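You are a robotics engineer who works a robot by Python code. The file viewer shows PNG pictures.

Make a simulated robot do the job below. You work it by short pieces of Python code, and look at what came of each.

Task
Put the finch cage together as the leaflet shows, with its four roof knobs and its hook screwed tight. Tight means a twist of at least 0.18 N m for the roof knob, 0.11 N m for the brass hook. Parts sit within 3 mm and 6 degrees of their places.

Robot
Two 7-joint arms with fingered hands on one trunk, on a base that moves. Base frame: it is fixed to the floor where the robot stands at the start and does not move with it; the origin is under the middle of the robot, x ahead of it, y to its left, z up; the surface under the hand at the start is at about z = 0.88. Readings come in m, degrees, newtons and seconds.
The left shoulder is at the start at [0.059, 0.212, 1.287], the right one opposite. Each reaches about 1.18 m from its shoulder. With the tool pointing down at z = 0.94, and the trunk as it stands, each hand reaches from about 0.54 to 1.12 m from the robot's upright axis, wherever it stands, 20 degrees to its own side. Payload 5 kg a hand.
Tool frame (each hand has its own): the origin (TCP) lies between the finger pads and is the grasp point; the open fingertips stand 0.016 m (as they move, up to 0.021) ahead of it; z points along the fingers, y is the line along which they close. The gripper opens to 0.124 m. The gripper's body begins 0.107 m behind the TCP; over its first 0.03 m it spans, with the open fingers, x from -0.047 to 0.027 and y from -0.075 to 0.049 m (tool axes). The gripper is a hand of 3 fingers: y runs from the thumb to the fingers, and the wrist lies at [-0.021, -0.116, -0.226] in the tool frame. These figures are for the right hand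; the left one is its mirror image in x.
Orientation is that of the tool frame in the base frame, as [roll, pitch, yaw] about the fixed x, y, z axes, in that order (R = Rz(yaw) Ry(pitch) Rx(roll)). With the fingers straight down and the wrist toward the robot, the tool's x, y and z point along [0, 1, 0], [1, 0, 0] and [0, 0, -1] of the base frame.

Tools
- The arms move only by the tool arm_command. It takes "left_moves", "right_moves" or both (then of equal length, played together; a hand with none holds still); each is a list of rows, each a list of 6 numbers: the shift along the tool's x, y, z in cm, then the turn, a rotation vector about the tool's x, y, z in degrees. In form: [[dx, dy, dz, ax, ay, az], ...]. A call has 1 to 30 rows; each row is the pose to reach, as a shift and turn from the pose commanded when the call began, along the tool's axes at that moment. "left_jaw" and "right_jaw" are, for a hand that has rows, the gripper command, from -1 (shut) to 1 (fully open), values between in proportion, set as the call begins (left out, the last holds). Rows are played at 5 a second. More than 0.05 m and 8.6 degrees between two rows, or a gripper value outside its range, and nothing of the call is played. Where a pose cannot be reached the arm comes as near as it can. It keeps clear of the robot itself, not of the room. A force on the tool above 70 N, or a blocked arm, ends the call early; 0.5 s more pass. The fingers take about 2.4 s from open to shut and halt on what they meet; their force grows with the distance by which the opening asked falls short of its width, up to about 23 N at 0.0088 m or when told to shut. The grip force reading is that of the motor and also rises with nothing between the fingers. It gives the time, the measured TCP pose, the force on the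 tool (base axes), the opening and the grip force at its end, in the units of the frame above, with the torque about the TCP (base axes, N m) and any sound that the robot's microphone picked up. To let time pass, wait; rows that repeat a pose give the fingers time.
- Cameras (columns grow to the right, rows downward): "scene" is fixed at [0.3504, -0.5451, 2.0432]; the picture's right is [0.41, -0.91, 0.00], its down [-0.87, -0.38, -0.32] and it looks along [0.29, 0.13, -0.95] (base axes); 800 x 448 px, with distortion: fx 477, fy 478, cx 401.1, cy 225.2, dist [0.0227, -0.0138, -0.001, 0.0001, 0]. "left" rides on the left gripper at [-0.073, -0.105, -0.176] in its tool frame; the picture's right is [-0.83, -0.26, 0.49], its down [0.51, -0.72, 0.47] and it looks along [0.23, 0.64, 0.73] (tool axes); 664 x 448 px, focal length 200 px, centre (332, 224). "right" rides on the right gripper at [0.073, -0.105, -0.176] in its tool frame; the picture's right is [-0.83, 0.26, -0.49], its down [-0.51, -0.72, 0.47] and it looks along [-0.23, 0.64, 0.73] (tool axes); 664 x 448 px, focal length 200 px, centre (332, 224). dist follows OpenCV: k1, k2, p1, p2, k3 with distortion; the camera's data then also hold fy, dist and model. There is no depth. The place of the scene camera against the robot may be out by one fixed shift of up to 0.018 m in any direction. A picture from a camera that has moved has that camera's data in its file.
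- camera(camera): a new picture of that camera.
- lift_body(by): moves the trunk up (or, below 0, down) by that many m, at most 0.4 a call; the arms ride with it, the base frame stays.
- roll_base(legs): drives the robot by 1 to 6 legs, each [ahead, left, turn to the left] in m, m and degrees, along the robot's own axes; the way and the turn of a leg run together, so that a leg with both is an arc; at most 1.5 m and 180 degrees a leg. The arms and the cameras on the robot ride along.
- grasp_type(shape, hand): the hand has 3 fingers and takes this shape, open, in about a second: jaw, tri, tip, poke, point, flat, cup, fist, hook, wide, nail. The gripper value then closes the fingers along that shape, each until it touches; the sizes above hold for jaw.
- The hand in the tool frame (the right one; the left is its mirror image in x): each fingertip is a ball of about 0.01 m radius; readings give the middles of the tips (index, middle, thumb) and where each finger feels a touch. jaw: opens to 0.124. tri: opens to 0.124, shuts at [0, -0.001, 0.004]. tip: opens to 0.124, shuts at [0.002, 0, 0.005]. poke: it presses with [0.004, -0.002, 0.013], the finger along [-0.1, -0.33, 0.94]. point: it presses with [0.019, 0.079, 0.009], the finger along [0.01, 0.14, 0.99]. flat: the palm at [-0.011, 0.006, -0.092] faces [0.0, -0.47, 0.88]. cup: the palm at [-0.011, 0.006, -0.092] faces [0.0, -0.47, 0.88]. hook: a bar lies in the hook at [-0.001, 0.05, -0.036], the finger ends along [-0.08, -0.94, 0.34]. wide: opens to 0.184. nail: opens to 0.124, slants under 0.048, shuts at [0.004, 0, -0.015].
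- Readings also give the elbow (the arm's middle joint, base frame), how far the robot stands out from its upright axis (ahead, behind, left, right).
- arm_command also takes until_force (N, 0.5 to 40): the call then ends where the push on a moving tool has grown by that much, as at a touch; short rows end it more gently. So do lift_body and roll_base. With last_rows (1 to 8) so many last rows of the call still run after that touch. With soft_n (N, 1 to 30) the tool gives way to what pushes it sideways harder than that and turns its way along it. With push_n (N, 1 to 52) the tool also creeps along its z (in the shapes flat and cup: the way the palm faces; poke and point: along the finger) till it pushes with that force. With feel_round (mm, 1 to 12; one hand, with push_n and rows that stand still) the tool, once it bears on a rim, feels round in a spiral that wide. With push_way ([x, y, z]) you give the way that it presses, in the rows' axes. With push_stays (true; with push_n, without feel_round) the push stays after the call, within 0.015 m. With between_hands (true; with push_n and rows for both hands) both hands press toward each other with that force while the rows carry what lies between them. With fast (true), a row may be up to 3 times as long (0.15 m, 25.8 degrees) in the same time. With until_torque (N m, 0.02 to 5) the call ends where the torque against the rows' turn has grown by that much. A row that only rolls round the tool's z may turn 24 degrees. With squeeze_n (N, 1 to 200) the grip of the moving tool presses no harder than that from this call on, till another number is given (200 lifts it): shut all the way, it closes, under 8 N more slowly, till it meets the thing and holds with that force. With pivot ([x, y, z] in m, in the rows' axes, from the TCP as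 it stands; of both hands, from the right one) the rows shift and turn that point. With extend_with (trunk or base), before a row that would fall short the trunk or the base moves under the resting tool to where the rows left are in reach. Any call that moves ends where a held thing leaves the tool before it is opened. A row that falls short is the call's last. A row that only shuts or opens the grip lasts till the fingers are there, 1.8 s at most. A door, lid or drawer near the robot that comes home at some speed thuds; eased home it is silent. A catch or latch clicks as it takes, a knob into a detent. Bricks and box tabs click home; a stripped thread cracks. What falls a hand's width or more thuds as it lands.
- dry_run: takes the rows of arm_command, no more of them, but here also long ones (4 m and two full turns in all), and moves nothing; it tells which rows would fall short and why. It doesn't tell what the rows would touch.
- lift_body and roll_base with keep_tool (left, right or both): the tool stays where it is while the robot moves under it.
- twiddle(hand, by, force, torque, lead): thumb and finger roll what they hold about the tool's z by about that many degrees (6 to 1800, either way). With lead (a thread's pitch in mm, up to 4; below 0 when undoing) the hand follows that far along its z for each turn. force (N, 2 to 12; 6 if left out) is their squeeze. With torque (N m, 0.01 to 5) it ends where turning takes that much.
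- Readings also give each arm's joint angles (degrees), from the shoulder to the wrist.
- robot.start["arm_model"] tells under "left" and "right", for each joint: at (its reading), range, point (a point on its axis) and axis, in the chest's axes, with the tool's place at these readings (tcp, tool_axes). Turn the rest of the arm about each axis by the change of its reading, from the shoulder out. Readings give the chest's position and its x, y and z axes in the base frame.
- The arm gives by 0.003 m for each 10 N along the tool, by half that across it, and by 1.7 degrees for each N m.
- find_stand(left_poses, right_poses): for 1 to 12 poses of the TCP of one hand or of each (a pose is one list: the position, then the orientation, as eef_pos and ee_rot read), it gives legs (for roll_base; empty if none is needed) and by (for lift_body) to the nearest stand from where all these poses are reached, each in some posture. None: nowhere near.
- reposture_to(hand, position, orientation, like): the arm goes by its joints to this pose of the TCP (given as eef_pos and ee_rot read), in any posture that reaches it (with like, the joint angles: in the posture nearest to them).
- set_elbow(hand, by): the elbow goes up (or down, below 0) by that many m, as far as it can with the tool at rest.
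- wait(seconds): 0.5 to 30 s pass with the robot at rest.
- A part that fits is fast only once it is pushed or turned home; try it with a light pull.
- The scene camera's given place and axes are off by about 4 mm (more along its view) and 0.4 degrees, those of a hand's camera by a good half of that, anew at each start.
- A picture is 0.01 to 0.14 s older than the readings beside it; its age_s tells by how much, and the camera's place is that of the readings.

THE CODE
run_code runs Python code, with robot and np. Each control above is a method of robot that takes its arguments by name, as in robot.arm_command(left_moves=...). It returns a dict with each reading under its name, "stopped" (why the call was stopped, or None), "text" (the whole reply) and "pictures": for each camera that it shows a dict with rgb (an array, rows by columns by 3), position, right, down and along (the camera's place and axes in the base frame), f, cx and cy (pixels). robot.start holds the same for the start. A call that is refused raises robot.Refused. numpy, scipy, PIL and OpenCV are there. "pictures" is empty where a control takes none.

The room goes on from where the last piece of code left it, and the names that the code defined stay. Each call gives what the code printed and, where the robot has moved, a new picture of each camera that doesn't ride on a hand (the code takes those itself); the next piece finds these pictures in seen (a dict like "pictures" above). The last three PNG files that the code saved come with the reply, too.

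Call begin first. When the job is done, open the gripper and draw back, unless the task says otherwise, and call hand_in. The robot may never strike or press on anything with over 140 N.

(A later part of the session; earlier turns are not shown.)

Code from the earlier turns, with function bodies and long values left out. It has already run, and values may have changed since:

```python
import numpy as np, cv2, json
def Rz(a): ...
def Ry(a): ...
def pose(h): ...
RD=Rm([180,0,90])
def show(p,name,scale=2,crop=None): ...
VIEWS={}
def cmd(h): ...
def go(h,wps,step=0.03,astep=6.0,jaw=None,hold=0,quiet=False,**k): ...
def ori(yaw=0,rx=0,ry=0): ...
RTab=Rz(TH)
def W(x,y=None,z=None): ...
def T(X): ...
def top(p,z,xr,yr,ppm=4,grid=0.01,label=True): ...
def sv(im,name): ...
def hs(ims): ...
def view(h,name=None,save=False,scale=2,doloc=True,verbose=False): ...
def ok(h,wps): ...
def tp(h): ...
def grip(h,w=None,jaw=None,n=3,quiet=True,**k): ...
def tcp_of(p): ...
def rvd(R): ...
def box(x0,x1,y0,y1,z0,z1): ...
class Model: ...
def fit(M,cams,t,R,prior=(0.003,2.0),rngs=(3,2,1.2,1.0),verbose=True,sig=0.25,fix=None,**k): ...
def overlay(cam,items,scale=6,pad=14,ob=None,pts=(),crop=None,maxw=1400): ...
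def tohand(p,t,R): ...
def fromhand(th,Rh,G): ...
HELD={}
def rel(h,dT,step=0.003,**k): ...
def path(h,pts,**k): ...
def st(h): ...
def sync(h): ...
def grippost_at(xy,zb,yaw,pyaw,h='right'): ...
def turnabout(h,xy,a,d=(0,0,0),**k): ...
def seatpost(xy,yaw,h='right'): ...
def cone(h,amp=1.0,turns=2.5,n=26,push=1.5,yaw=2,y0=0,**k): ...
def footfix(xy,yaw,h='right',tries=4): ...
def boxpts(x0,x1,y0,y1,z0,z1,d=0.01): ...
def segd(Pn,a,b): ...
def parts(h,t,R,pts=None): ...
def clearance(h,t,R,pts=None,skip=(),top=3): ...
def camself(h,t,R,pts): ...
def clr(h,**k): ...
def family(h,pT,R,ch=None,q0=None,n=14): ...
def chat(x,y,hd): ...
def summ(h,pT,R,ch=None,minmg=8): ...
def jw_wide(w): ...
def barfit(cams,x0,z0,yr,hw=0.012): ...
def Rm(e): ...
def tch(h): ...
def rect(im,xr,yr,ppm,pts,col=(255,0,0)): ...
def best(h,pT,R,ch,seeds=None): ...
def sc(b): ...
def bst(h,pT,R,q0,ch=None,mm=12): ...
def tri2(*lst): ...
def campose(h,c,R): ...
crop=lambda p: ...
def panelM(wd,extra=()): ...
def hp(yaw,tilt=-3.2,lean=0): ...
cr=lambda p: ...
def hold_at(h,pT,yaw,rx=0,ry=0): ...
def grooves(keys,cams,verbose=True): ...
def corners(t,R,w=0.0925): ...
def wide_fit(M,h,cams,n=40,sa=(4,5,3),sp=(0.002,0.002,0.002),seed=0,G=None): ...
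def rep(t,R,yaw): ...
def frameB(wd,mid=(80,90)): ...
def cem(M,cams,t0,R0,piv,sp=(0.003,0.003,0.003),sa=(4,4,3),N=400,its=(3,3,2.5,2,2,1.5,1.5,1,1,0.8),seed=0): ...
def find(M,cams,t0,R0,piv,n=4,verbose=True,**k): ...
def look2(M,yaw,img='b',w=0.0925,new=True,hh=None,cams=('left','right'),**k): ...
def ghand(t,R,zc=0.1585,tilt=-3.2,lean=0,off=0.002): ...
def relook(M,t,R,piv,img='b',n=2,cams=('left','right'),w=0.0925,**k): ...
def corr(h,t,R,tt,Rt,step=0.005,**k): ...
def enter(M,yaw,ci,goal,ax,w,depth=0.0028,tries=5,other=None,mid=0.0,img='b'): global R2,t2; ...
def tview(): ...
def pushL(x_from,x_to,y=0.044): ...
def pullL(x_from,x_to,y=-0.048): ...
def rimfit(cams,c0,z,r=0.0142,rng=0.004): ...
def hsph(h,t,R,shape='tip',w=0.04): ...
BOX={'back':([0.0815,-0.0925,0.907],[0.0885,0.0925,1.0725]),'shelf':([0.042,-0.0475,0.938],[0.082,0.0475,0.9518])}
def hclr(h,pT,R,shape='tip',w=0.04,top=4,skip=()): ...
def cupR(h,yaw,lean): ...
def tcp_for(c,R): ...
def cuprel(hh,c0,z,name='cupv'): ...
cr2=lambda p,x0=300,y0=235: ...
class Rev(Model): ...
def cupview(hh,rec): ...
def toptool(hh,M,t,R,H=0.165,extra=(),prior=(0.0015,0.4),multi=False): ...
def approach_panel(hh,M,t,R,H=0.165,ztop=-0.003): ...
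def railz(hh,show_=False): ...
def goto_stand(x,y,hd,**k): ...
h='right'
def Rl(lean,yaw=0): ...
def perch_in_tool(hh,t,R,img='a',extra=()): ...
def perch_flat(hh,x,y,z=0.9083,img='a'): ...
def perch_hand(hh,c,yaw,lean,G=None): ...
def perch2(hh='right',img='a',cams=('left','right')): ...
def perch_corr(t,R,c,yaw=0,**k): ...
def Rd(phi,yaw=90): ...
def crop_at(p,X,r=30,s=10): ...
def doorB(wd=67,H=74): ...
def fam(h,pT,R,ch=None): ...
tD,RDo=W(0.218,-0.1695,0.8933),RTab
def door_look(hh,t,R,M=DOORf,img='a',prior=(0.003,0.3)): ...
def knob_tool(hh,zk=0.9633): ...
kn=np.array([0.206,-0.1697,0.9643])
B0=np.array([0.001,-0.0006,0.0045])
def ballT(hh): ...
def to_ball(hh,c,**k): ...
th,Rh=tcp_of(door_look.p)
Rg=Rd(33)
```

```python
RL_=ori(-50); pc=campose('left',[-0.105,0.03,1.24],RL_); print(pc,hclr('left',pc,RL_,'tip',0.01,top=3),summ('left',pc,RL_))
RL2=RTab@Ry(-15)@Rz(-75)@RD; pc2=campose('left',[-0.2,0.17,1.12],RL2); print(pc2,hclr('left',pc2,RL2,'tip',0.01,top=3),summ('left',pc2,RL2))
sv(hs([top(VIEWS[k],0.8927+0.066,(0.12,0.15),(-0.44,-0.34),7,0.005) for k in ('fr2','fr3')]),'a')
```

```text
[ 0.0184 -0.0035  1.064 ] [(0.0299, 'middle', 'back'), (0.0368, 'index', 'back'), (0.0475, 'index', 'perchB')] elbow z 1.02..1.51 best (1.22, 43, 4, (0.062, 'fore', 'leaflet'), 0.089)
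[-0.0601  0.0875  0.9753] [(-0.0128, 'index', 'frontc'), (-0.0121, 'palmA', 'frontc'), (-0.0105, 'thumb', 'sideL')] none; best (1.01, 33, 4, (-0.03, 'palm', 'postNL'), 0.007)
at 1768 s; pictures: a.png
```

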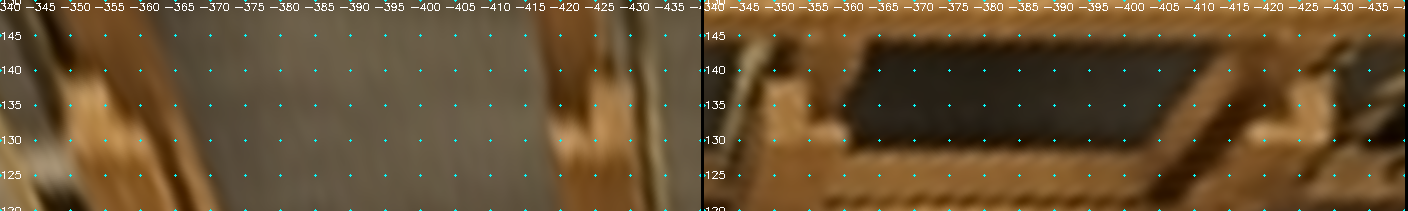

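```python
for wd,H in ((67,74),(67,75),(68,75)):
    M=Model(doorB(wd,H),ds=0.002,keep=lambda p,d:(p[:,2]>0.02)|(abs(p[:,1])<0.022),extra=[box(-16,-2.5,-4,4,H-8,H)])
    t,R=fit(M,[door_look.p],tD,RTab,prior=(0.004,0.5),rngs=(4,3,2,1.2,1),verbose=True); print(wd,H,T(t))
DOOR=Model(doorB(67,75),ds=0.002,extra=[box(-16,-2.5,-4,4,67,75)])
DOORf=Model(doorB(67,75),ds=0.002,keep=lambda p,d:(p[:,2]>0.02)|(abs(p[:,1])<0.022),extra=[box(-16,-2.5,-4,4,67,75)]); KN=np.array([-0.012,0,0.071])
B0=np.array([0.0003,-0.0003,0.0044])
def ball_in_door(M=DOORf,t=None,R=None,img='a'):
    t,R=door_look(h,tD if t is None else t,RDo if R is None else R,M=M,prior=(0.003,1.0),img=img); G=HELD[h]; b=G[1].T@(B0-G[0]); print('  ball in door',np.round(b*1000,1),'ball read',ballT(h)); return b
r=to_ball(h,[0.212,-0.1697,0.971],step=0.003,hold=3,quiet=True,until_force=2); tch(h)
b=ball_in_door()
```

```text
fit n [290] med 0.12 d [-1.3 -0.4  1.5] [-0.04 -0.06 -0.04] sd [0.32 0.27 0.35] [0.15 0.14 0.21]
67 74 [ 0.2167 -0.1699  0.8948]
  fit n [291] med 0.13 d [-0.1  0.1  0.3] [ 0.21 -0.71  0.26] sd [0.32 0.28 0.35] [0.15 0.14 0.22]
67 75 [ 0.2179 -0.1694  0.8936]
  fit n [297] med 0.13 d [ 1.3  1.  -1.4] [-0.09 -0.11 -0.14] sd [0.33 0.28 0.36] [0.15 0.15 0.21]
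68 75 [ 0.2193 -0.1685  0.8919]
  w 0.077 F 0.1 tips [[0.0001, 0.0492, 0.0045], [-0.0125, -0.0038, -0.0571], [0.0004, -0.0497, 0.0043]] touch None force [0.0, 0.23, -0.22] [0.01, -0.02, -0.01]
  door [ 0.2186 -0.1686  0.8931] [ 0.1 -0.4  0.5] knob in tool [ 9.6 -0.6  7.3] 253 3
  ball in door [-5.8  0.3 78.5] ball read [ 0.2126 -0.1696  0.9709]
at 1771 s; pictures: scene, a.png
```

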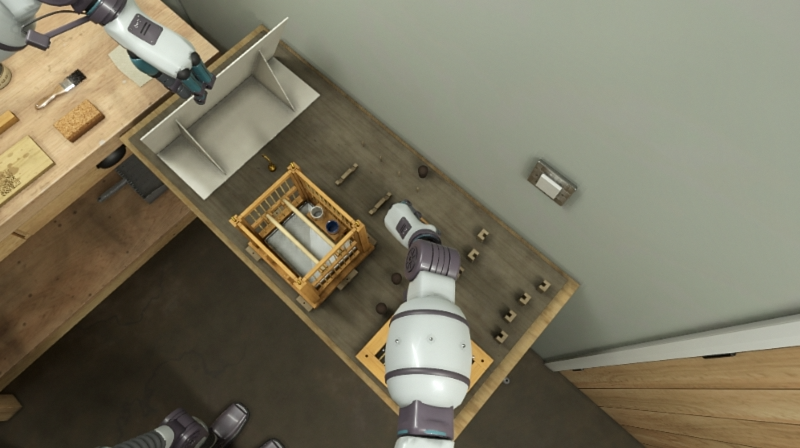

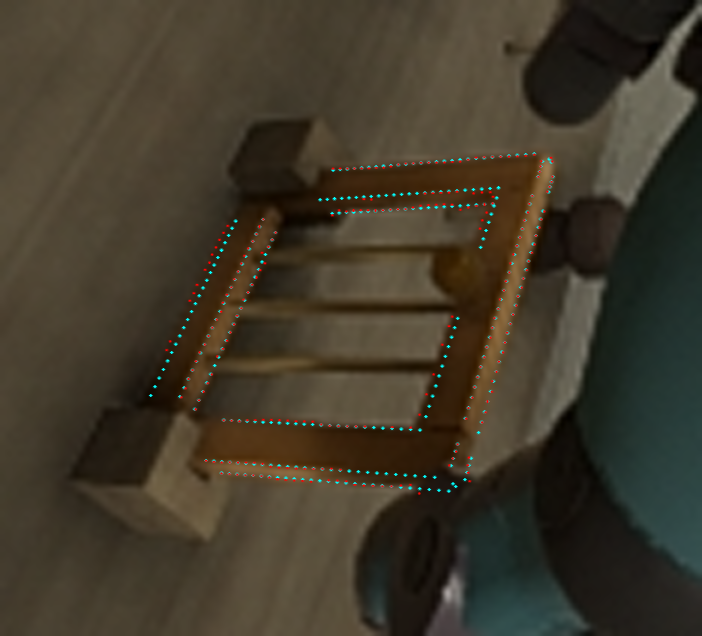

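```python
r=rel(h,(0.0049,0,-0.0081),step=0.002,hold=3,quiet=True,until_force=2)
b=ball_in_door(img=None)
e=np.array([-0.0008,0,0.070])-b
if np.abs(e[[0,2]]).max()>0.0008:
    r=rel(h,e*0.8,step=0.002,hold=3,quiet=True); b=ball_in_door(img=None)
tch(h)
```

```text
door [ 0.2181 -0.1695  0.8935] [-0.1 -0.6  0.2] knob in tool [ 8.5 -0.6 -2.6] 257 2
  ball in door [-1.3  0.3 69.6] ball read [ 0.2155 -0.1692  0.9621]
  w 0.077 F 0.1 tips [[0.0001, 0.0492, 0.0045], [-0.0125, -0.0038, -0.0571], [0.0004, -0.0497, 0.0043]] touch None force [0.03, -0.1, 0.31] [0.02, 0.01, 0.01]
at 1772 s; pictures: scene
```

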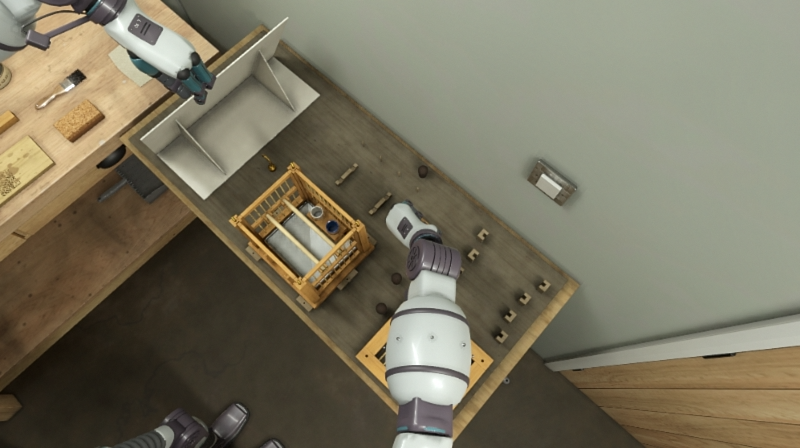

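```python
r=rel(h,(0.0008,0,0.0003),step=0.002,hold=2,quiet=True)
grip(h,jaw=-1,n=8,squeeze_n=6); tch(h)
b=ball_in_door()
```

```text
w 0.0633 F 5.9 tips [[0.0001, 0.0427, 0.0052], [-0.0114, -0.0027, -0.0709], [0.0002, -0.041, 0.0029]] touch [[-0.0006, 0.0348, 0.0033], None, [0.0004, -0.0326, 0.0038]] force [-0.01, -0.16, -0.01] [-0.02, 0.0, -0.01]
  door [ 0.2191 -0.168   0.8945] [-1.1 -1.3  0.7] knob in tool [ 8.7  2.  -3.7] 253 2
  ball in door [-0.6 -2.3 68.5] ball read [ 0.2186 -0.1695  0.9612]
at 1776 s; pictures: scene, a.png
```

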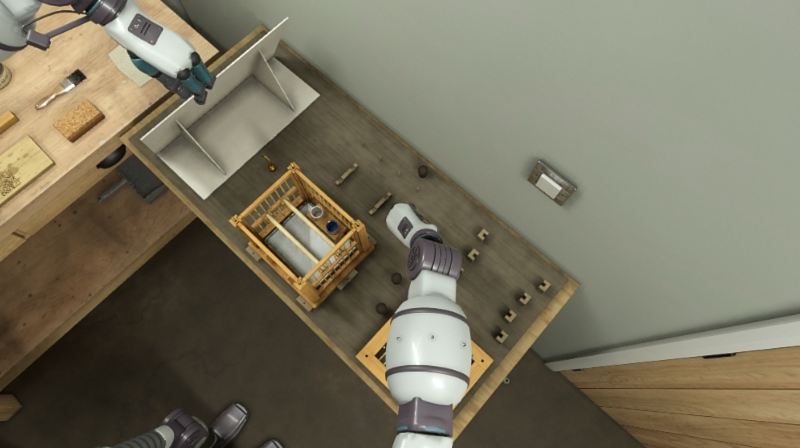

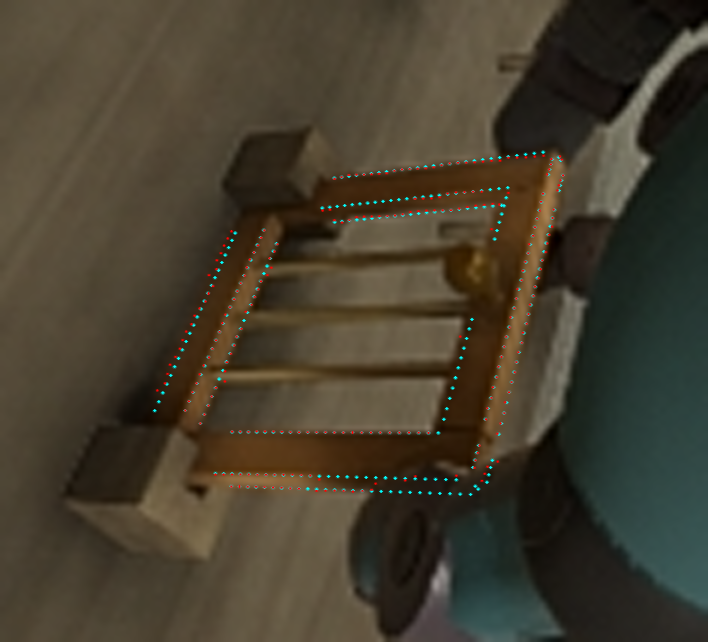

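```python
def door_held(img='a',M=DOOR,prior=(0.002,2.0)):
    p=view(h); th,Rh=tcp_of(p); t,R=fromhand(th,Rh,HELD[h]); t,R=fit(M,[p],t,R,prior=prior,rngs=(4,3,2,1.2,1),verbose=False); HELD[h]=G=tohand(p,t,R)
    print('  door',T(t),np.round(rvd(RTab.T@R),1),'ball in door',np.round(G[1].T@(B0-G[0])*1000,1),len(fit.ob[0][0]),p.get('nloc'))
    if img: sv(overlay(p,[(M,t,R)],pad=25,ob=fit.ob[0],maxw=900),img)
    return t,R
for dz in (0.008,0.008,0.008):
    r=rel(h,(0,0,dz),step=0.002,hold=2,quiet=True,until_force=2.5); t,R=door_held(M=DOORf); tch(h)
    if r['stopped']: break
```

```text
door [ 0.2193 -0.1676  0.9024] [-1.2 -1.   0.8] ball in door [-0.9 -2.5 68.9] 258 2
  w 0.0633 F 5.7 tips [[0.0001, 0.0427, 0.0052], [-0.0114, -0.0027, -0.0709], [0.0002, -0.041, 0.0029]] touch [[-0.0009, 0.0349, 0.0043], None, [0.0, -0.0336, 0.0034]] force [-0.3, -0.52, -0.05] [-0.01, 0.03, -0.05]
  door [ 0.2183 -0.1687  0.9112] [-1.3 -0.5  0.4] ball in door [-0.2 -2.  68.3] 259 2
  w 0.0633 F 6.0 tips [[0.0001, 0.0427, 0.0052], [-0.0114, -0.0027, -0.0709], [0.0002, -0.041, 0.0029]] touch [[-0.0011, 0.0358, 0.0036], None, [-0.0004, -0.0331, 0.0036]] force [-0.31, 0.13, -0.29] [0.0, 0.01, -0.01]
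  door [ 0.2192 -0.168   0.9194] [-1.3 -0.5  0.5] ball in door [-0.5 -2.2 68.5] 258 2
  w 0.0633 F 6.2 tips [[0.0001, 0.0427, 0.0052], [-0.0114, -0.0027, -0.0709], [0.0002, -0.041, 0.0029]] touch [[-0.0007, 0.0353, 0.0039], None, [-0.0002, -0.0327, 0.0041]] force [0.16, 0.28, -0.09] [-0.02, -0.01, 0.0]
at 1781 s; pictures: scene, a.png
```

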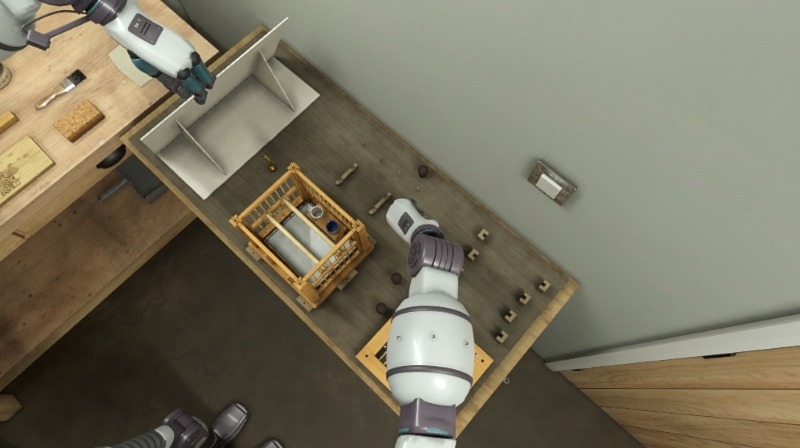

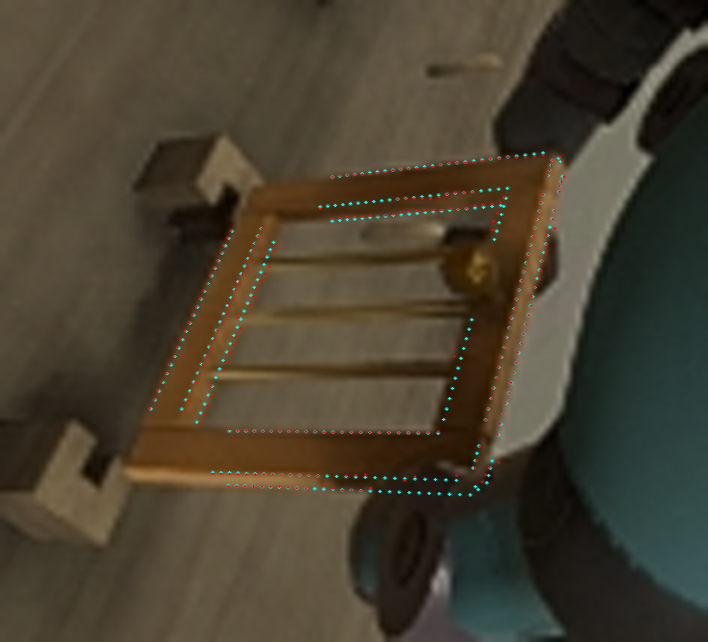

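```python
BOX.pop('door',None)
def bp(c,R=None): R=Rg if R is None else R; return (T(W(c)-R@B0),R)
wp=[bp([0.219,-0.17,1.02]),bp([0.2,-0.235,1.03]),bp([-0.122,-0.235,1.05]),bp([-0.122,-0.15,1.052]),bp([-0.122,-0.1,1.052]),bp([-0.122,-0.05,1.052]),bp([-0.122,0,1.052])]
for p,R in wp: print(p,hclr(h,p,R,'tip',0.067,top=2))
print(ok(h,[(W(p),R) for p,R in wp]))
r=path(h,wp[:3],step=0.015); st(h); clr(h); tch(h); t,R=door_held()
```

```text
[ 0.2169 -0.1697  1.0239] [(0.0489, 'index', 'FR'), (0.0522, 'palmA', 'FR')]
[ 0.1979 -0.2347  1.0339] [(0.0808, 'index', 'FR'), (0.0892, 'index', 'rodFR')]
[-0.1241 -0.2347  1.0539] [(0.0672, 'index', 'NR'), (0.0781, 'index', 'rodNR')]
[-0.1241 -0.1497  1.0559] [(0.0181, 'index', 'NR'), (0.0264, 'index', 'rodNR')]
[-0.1241 -0.0997  1.0559] [(0.0246, 'index', 'frontc'), (0.0329, 'middle', 'NR')]
[-0.1241 -0.0497  1.0559] [(0.0165, 'thumb', 'NR'), (0.023, 'thumb', 'frontc')]
[-0.1241  0.0003  1.0559] [(0.023, 'thumb', 'frontc'), (0.0246, 'index', 'frontc')]
True
right [-0.1214 -0.2348  1.057 ] elbow [-0.45 -0.73  1.35] [90.9, 69.8, -99.4, 130.1, 64.6, -32.8, -29.9] w 0.0635
  clear right [(0.114, 'palm', 'postNR'), (0.131, 'palm', 'sideR'), (0.134, 'palm', 'frontc')] camself 0.084
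  w 0.0635 F 6.2 tips [[0.0001, 0.0427, 0.0052], [-0.0114, -0.0027, -0.0709], [-0.001, -0.0413, 0.0044]] touch [[0.0001, 0.0363, 0.0053], None, [-0.0002, -0.0324, 0.0043]] force [0.02, -0.11, -0.16] [0.01, -0.01, 0.01]
  door [-0.1198 -0.2358  0.9854] [-2.  -0.6  0.5] ball in door [ 0.3 -1.9 68.1] 332 3
at 1788 s; pictures: scene, a.png
```

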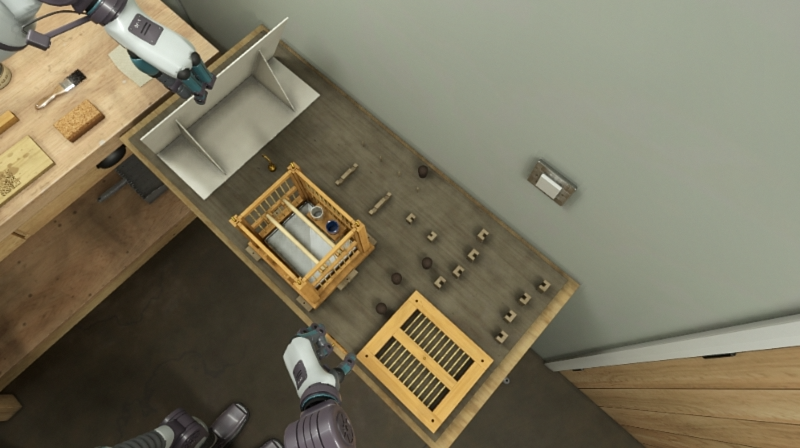

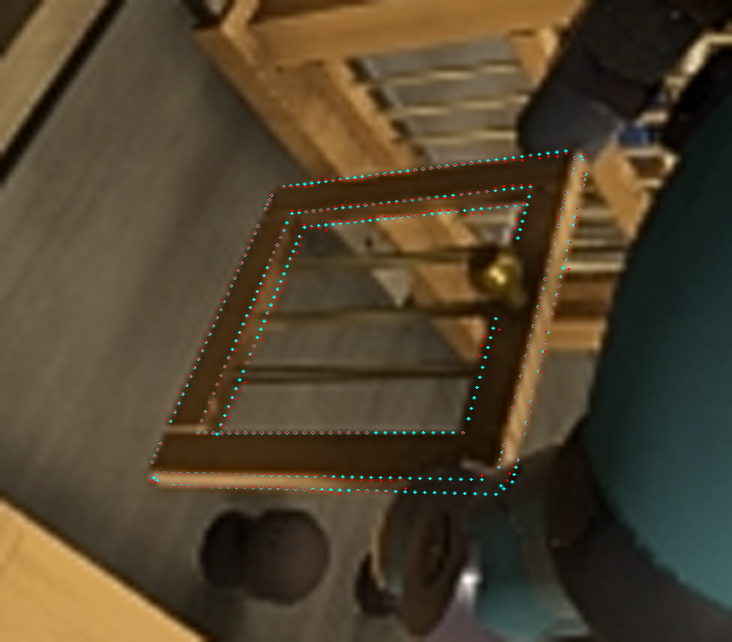

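```python
r=path(h,wp[3:],step=0.015,until_force=3); st(h); clr(h); tch(h)
for yw,cz in ((-45,1.19),(-35,1.18),(-55,1.2)):
    pc=campose('left',[-0.125,0.2,cz],ori(yw)); print(yw,pc,hclr('left',pc,ori(yw),'tip',0.01,top=2),fam('left',pc,ori(yw)))
st('left')
```

```text
right [-0.1258 -0.0002  1.0571] elbow [-0.27 -0.56  1.29] [85.4, 39.4, -92.8, 126.0, 42.3, -50.3, 0.8] w 0.0635
  clear right [(0.086, 'palm', 'frontc'), (0.095, 'palm', 'postNL'), (0.112, 'palm', 'sideL')] camself 0.095
  w 0.0635 F 5.6 tips [[0.0001, 0.0427, 0.0052], [-0.0114, -0.0027, -0.0709], [0.0001, -0.0411, 0.0039]] touch [[0.0006, 0.0364, 0.0054], None, [0.0003, -0.0319, 0.0049]] force [0.02, 0.12, -0.22] [-0.02, 0.01, 0.0]
-45 [0.0009 0.1774 1.014 ] [(0.0257, 'index', 'sideL'), (0.0438, 'wrist', 'leaflet')] [(0.98, 8, -0.012, -0.026), (1.01, 22, 0.024, 0.007), (1.05, 0, -0.047, 0.04), (1.21, 43, 0.077, 0.029), (1.35, 43, 0.095, 0.04), (1.48, 6, 0.105, 0.04)]
-35 [0.0029 0.1996 1.004 ] [(0.0303, 'wrist', 'leaflet'), (0.0502, 'index', 'sideL')] [(0.97, 12, 0.001, -0.034), (1.0, 6, -0.034, -0.003), (1.05, 34, 0.057, 0.015), (1.21, 42, 0.092, 0.024), (1.35, 42, 0.108, 0.024), (1.49, 2, 0.116, 0.024)]
-55 [-0.005   0.1559  1.024 ] [(0.0024, 'index', 'sideL'), (0.0198, 'middle', 'sideL')] [(0.99, 10, -0.008, -0.012), (1.06, 28, 0.025, 0.017), (1.21, 44, 0.062, 0.035), (1.35, 44, 0.081, 0.035), (1.48, 8, 0.093, 0.035)]
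left [0.0209 0.2301 1.2915] elbow [-0.4   0.52  1.41] [103.8, 56.7, -81.6, 87.2, 114.2, -73.3, -36.6] w 0.0097
at 1798 s; pictures: scene
```

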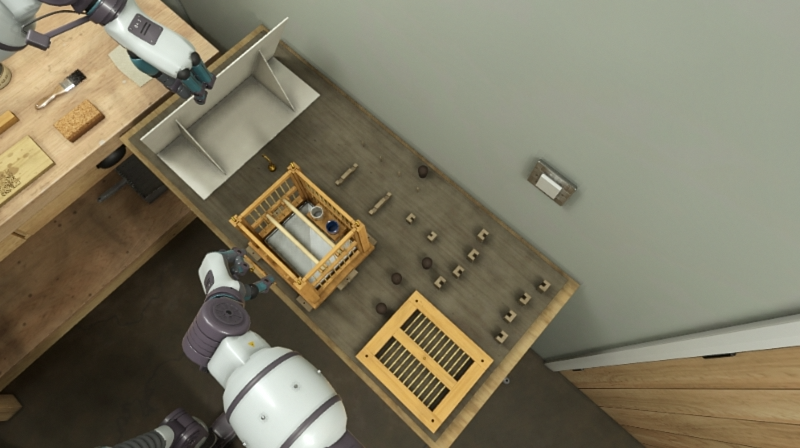

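```python
pc=campose('left',[-0.125,0.205,1.205],ori(-45))
r=path('left',[(pc+[0,0.005,0.12],ori(-45)),(pc,ori(-45))],step=0.02,until_force=4); st('left'); clr('left')
FRONTg=Model(frameB(185)+[box(-13,-3.5,34.7,40.5,0,66),box(-13,-3.5,-40.5,-34.7,0,66),box(-13,-9.9,29,34.7,0,66),box(-13,-9.9,-34.7,-29,0,66)],ds=0.003,keep=lambda p,d:abs(p[:,1])<0.08)
TF,RFr=W(-0.0852,0,0.9072),RTab.copy()
def door2(img='a'):
    ps={c:view(c) for c in ('left','right')}; cl=list(ps.values()); t,R=fromhand(*tcp_of(ps[h]),HELD[h])
    t,R=fit(DOOR,cl,t,R,prior=(0.002,2),rngs=(4,3,2,1.2,1),verbose=False); ob=fit.ob; HELD[h]=G=tohand(ps[h],t,R)
    c=[T(t+R@[0,s*0.0335,0]) for s in (1,-1)]
    print('  door',T(t),np.round(rvd(RTab.T@R),1),'corners',[np.round(x*1000,1) for x in c],'ball in door',np.round(G[1].T@(B0-G[0])*1000,1),[len(o[0]) for o in ob],[p.get('nloc') for p in cl])
    if img: sv(hs([overlay(p,[(DOOR,t,R),(FRONTg,TF,RFr)],pad=10,maxw=700) for p in cl]),img)
    door2.ps=ps; return t,R
t,R=door2()
cl=list(door2.ps.values()); tf,Rf=fit(FRONTg,cl,TF,RFr,prior=(0.001,0.3),rngs=(2,1.2,1)); print(T(tf),rvd(RTab.T@Rf))
show(cl[0],'b',8,crop=(400,230,540,350))
```

```text
left [0.0015 0.183  1.0303] elbow [-0.42  0.53  1.33] [88.9, 59.4, -92.6, 101.0, 87.0, -44.0, -6.5] w 0.0097
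  clear left [(0.043, 'wrist', 'leaflet'), (0.056, 'fore1', 'leaflet'), (0.059, 'palm', 'sideL')] camself 0.091
  door [-0.1228 -0.0012  0.9857] [-1.5 -0.2  0.3] corners [array([-122.9,   32.3,  984.8]), array([-122.6,  -34.7,  986.6])] ball in door [ 0.6 -1.9 68.2] [109, 313] [5, 3]
  fit n [498, 422] med 0.21 d [ 0.3 -0.2  0.1] [ 0.07 -0.01 -0.11] sd [0.05 0.09 0.07] [0.07 0.02 0.04]
[-0.0849 -0.0002  0.9073] [ 0.0657 -0.01   -0.1085]
at 1810 s; pictures: scene, a.png, b.png
```

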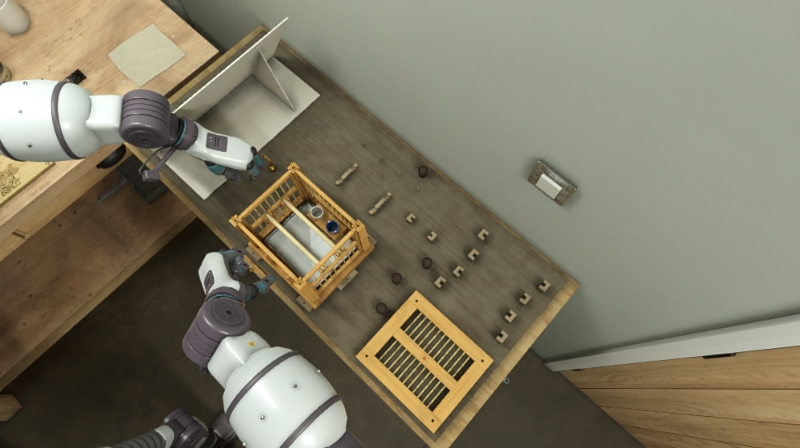

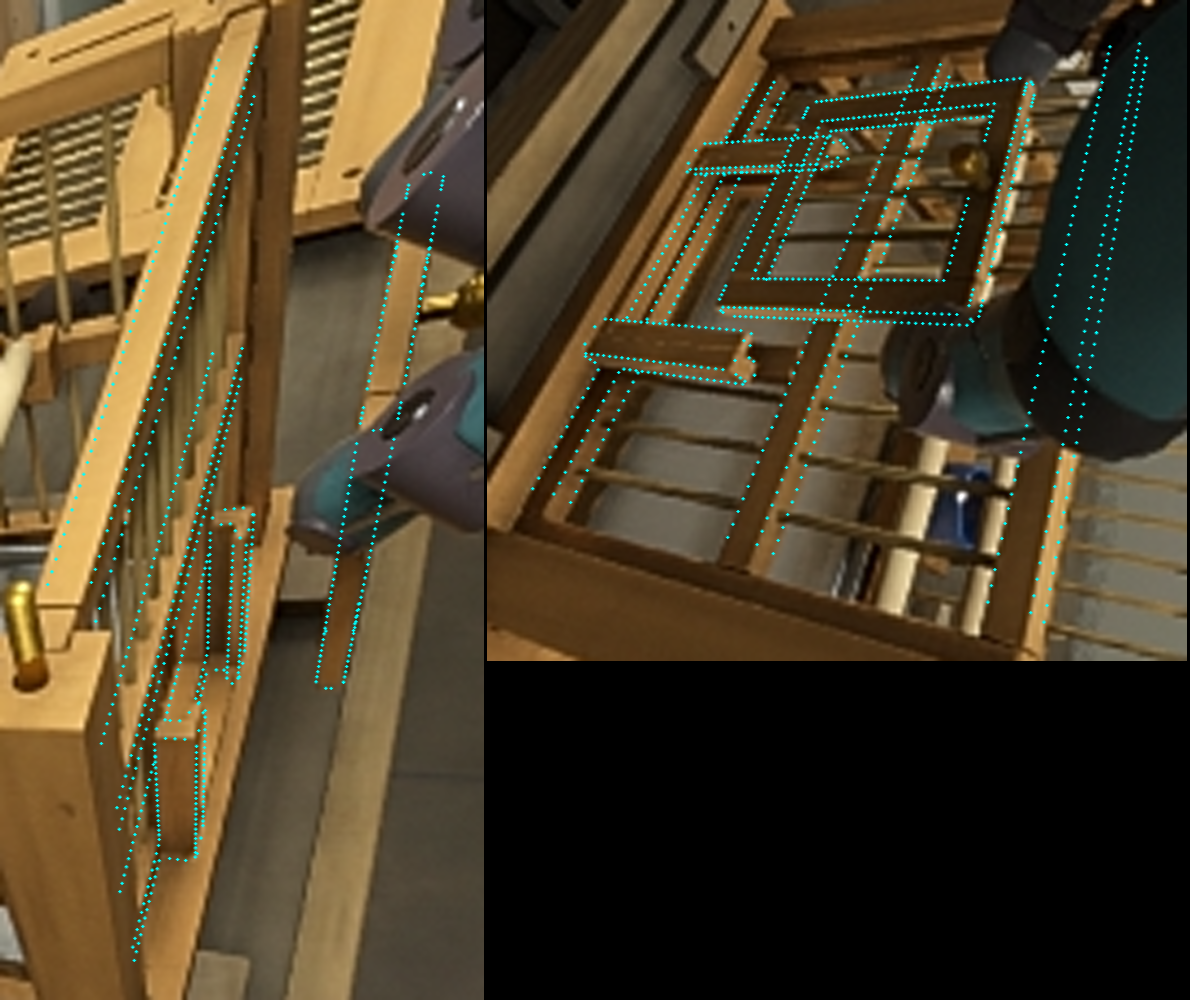

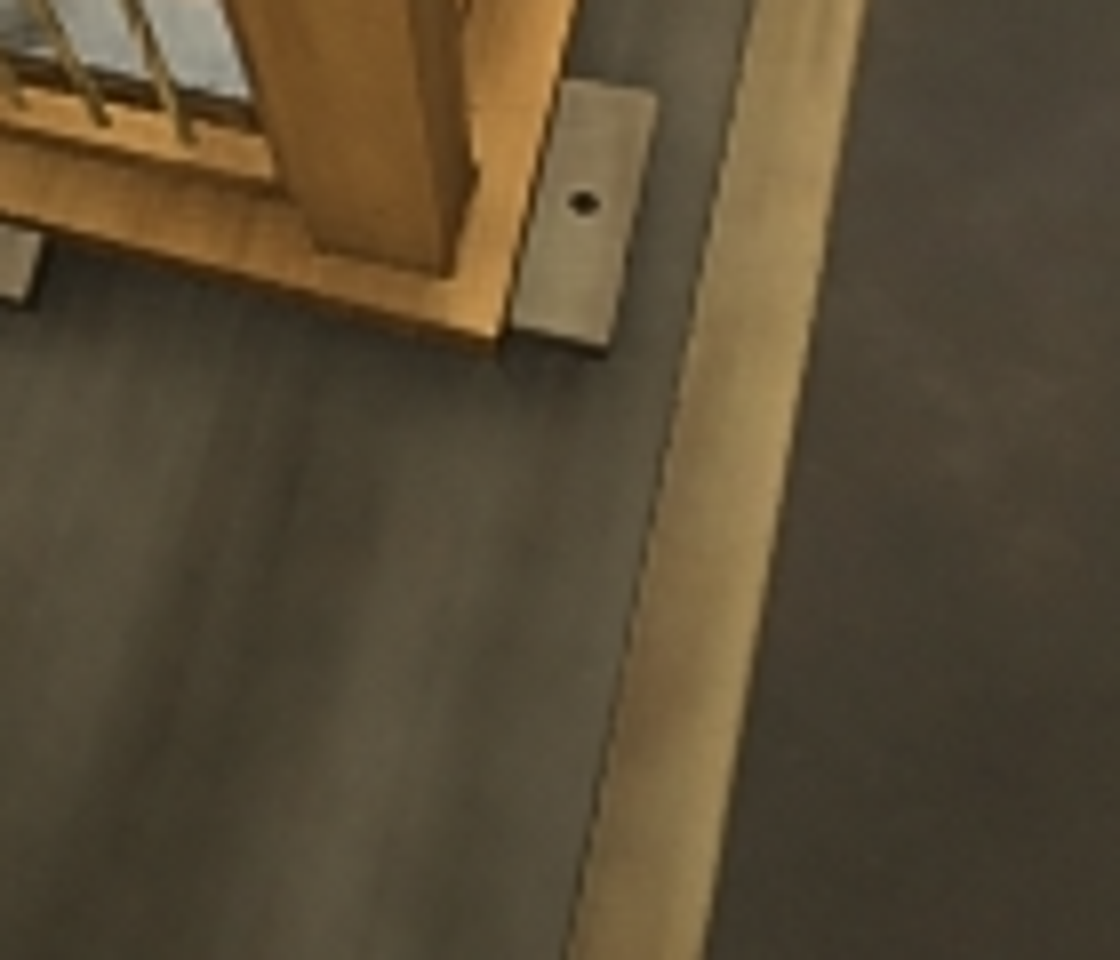

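```python
Rt=RTab@Ry(-5.0)
r=corr(h,t,R,W(-0.099,-0.0002,0.979),Rt,step=0.003,until_force=2); t,R=door2(); tch(h); print(ballT(h))
```

```text
door [-0.0964  0.0006  0.9799] [ 0.2 -5.5  1.3] corners [array([-97.2,  34.1, 979.9]), array([-95.6, -32.9, 979.8])] ball in door [-0.5 -1.8 68.4] [129, 319] [4, 3]
  w 0.0634 F 6.0 tips [[0.0001, 0.0427, 0.0052], [-0.0114, -0.0027, -0.0709], [-0.002, -0.0412, 0.0038]] touch [[-0.0001, 0.0355, 0.005], None, [-0.001, -0.0329, 0.0042]] force [-0.52, 0.39, 0.17] [-0.05, 0.01, 0.01]
[-0.1041 -0.001   1.0468]
at 1812 s; pictures: scene, a.png
```

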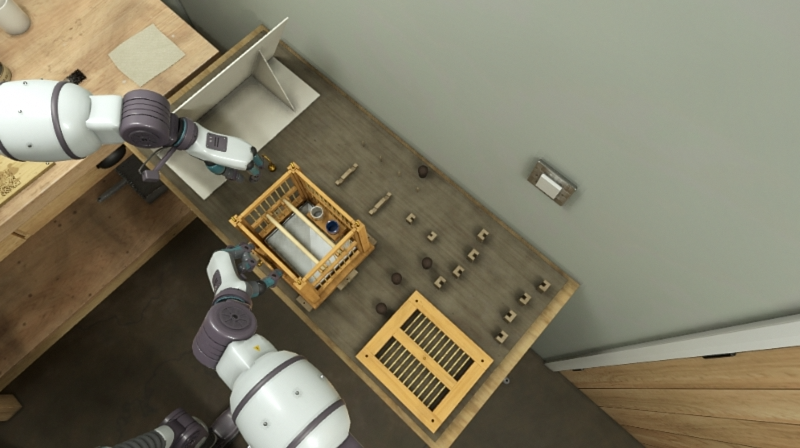

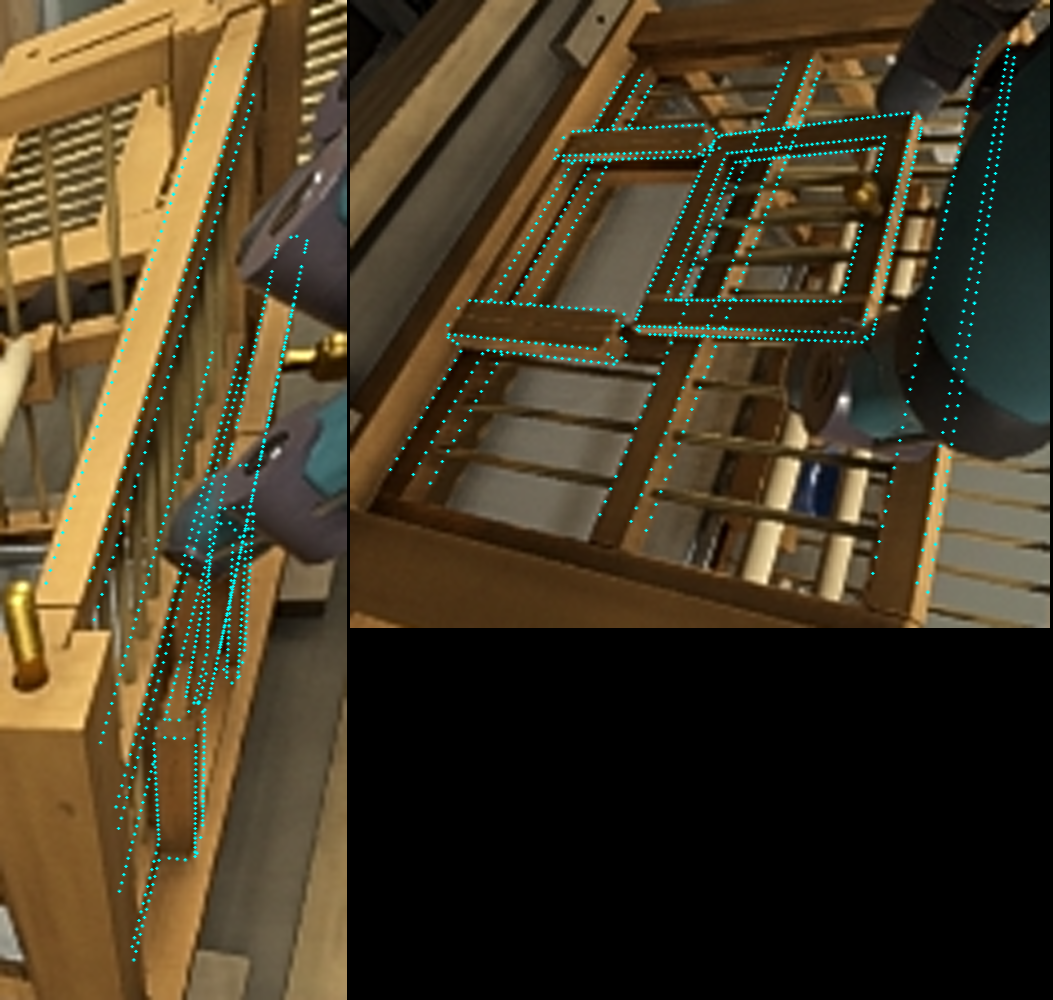

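```python
r=corr(h,t,R,W(-0.0915,-0.0002,0.9775),Rt,step=0.001,until_force=2); t,R=door2(); tch(h); print(ballT(h))
p=door2.ps['right']; sv(hs([crop_at(p,[-0.092,s*0.034,0.973],16,16)[0] for s in (1,-1)]+[crop_at(door2.ps['left'],[-0.092,0.034,0.973],16,16)[0]]),'b')
```

```text
door [-0.0928  0.0002  0.9763] [ 0.  -4.2 -1.4] corners [array([-92. ,  33.7, 976.4]), array([-93.6, -33.3, 976.3])] ball in door [ 0.5 -1.7 68.4] [162, 284] [5, 3]
  w 0.0634 F 6.1 tips [[0.0001, 0.0427, 0.0052], [-0.0114, -0.0027, -0.0709], [0.0007, -0.041, 0.0033]] touch [[0.0006, 0.0355, 0.0054], None, [-0.0001, -0.0321, 0.0039]] force [-0.02, 0.05, -0.42] [-0.02, -0.02, 0.02]
[-0.0975 -0.0022  1.042 ]
at 1814 s; pictures: scene, a.png, b.png
```

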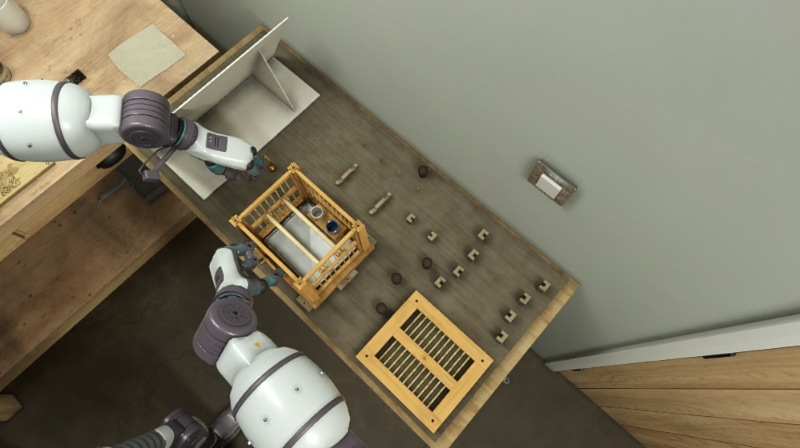

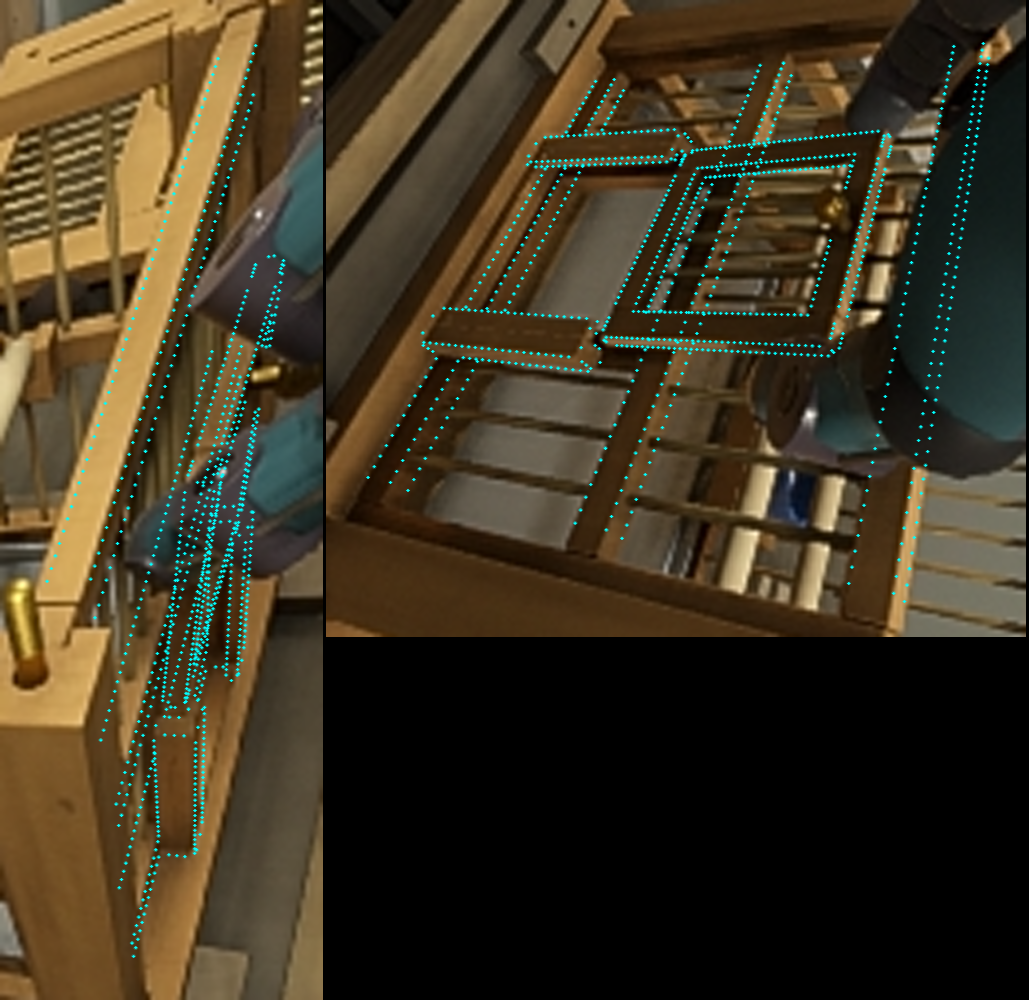

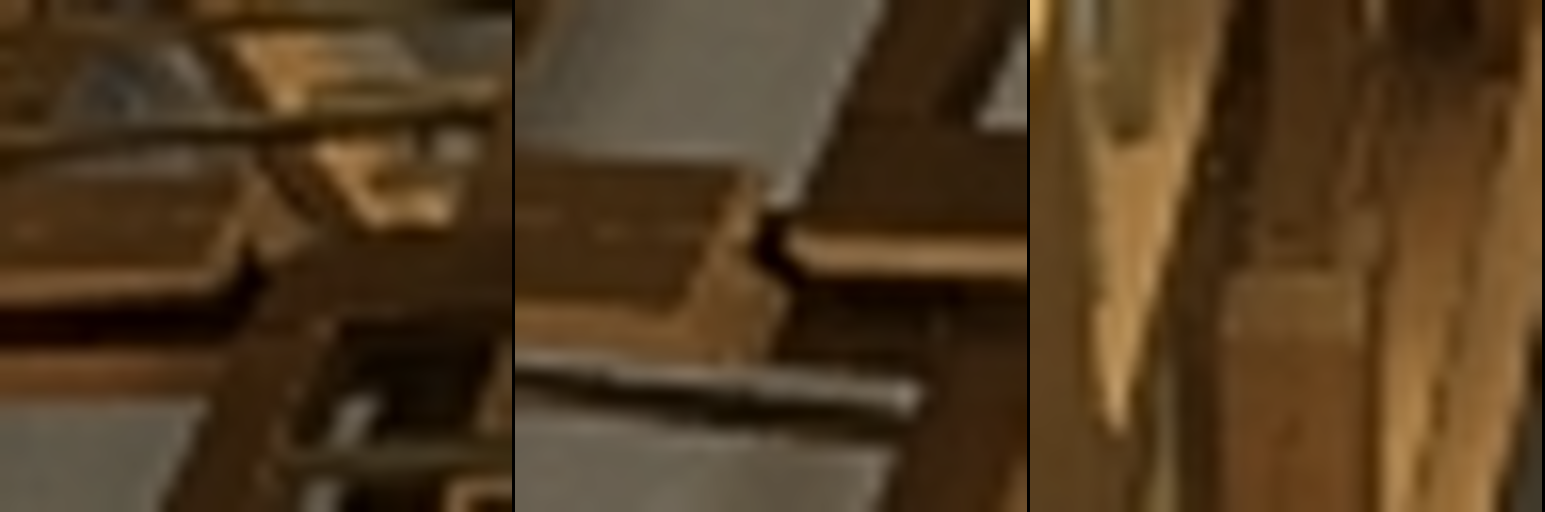

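```python
def turn_about(hh,piv,D,sh=(0,0,0),**k):
    tc,Rc=cmd(hh); k.setdefault('hold',3); k.setdefault('quiet',True); return go(hh,[(piv+D@(tc-piv)+RTab@np.array(sh,float),D@Rc)],**k)
tc,Rc=cmd(h); D=RTab@Rz(0.8)@Ry(-1.2)@RTab.T
r=turn_about(h,tc+Rc@B0,D,(0.0006,-0.0002,0),step=0.001,astep=0.5,until_force=2); t,R=door2(img=None); tch(h); print(ballT(h))
r=rel(h,(0,0,-0.007),step=0.0007,hold=3,quiet=True,until_force=1.8); t,R=door2(); tch(h); print(ballT(h))
p=door2.ps['right']; sv(hs([crop_at(p,[-0.092,s*0.034,0.973],16,16)[0] for s in (1,-1)]+[crop_at(door2.ps['left'],[-0.092,0.034,0.973],16,16)[0]]),'b')
```

```text
door [-0.0912  0.0004  0.9761] [-0.4 -4.8  0.2] corners [array([-91.3,  33.9, 975.9]), array([-91.1, -33.1, 976.4])] ball in door [-0.2 -1.8 68.3] [164, 313] [4, 3]
  w 0.0634 F 5.0 tips [[0.0001, 0.0427, 0.0052], [-0.0114, -0.0027, -0.0709], [-0.0002, -0.0411, 0.0042]] touch [[0.0002, 0.0364, 0.0055], None, [-0.0006, -0.0312, 0.0042]] force [-0.3, 0.0, -0.28] [-0.03, 0.04, 0.0]
[-0.0974 -0.0004  1.0428]
  door [-0.0916 -0.0008  0.9697] [-0.1 -4.8 -0.3] corners [array([-91.5,  32.7, 969.6]), array([-91.8, -34.4, 969.8])] ball in door [ 0.3 -1.8 68.2] [163, 291] [4, 3]
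  w 0.0633 F 6.2 tips [[0.0001, 0.0427, 0.0052], [-0.0114, -0.0027, -0.0709], [0.0006, -0.0412, 0.0035]] touch [[0.0003, 0.0358, 0.0051], None, [-0.0003, -0.0324, 0.0021]] force [-0.04, 0.12, -0.08] [0.03, -0.02, -0.02]
[-0.0978 -0.0009  1.0358]
at 1818 s; pictures: scene, a.png, b.png
```

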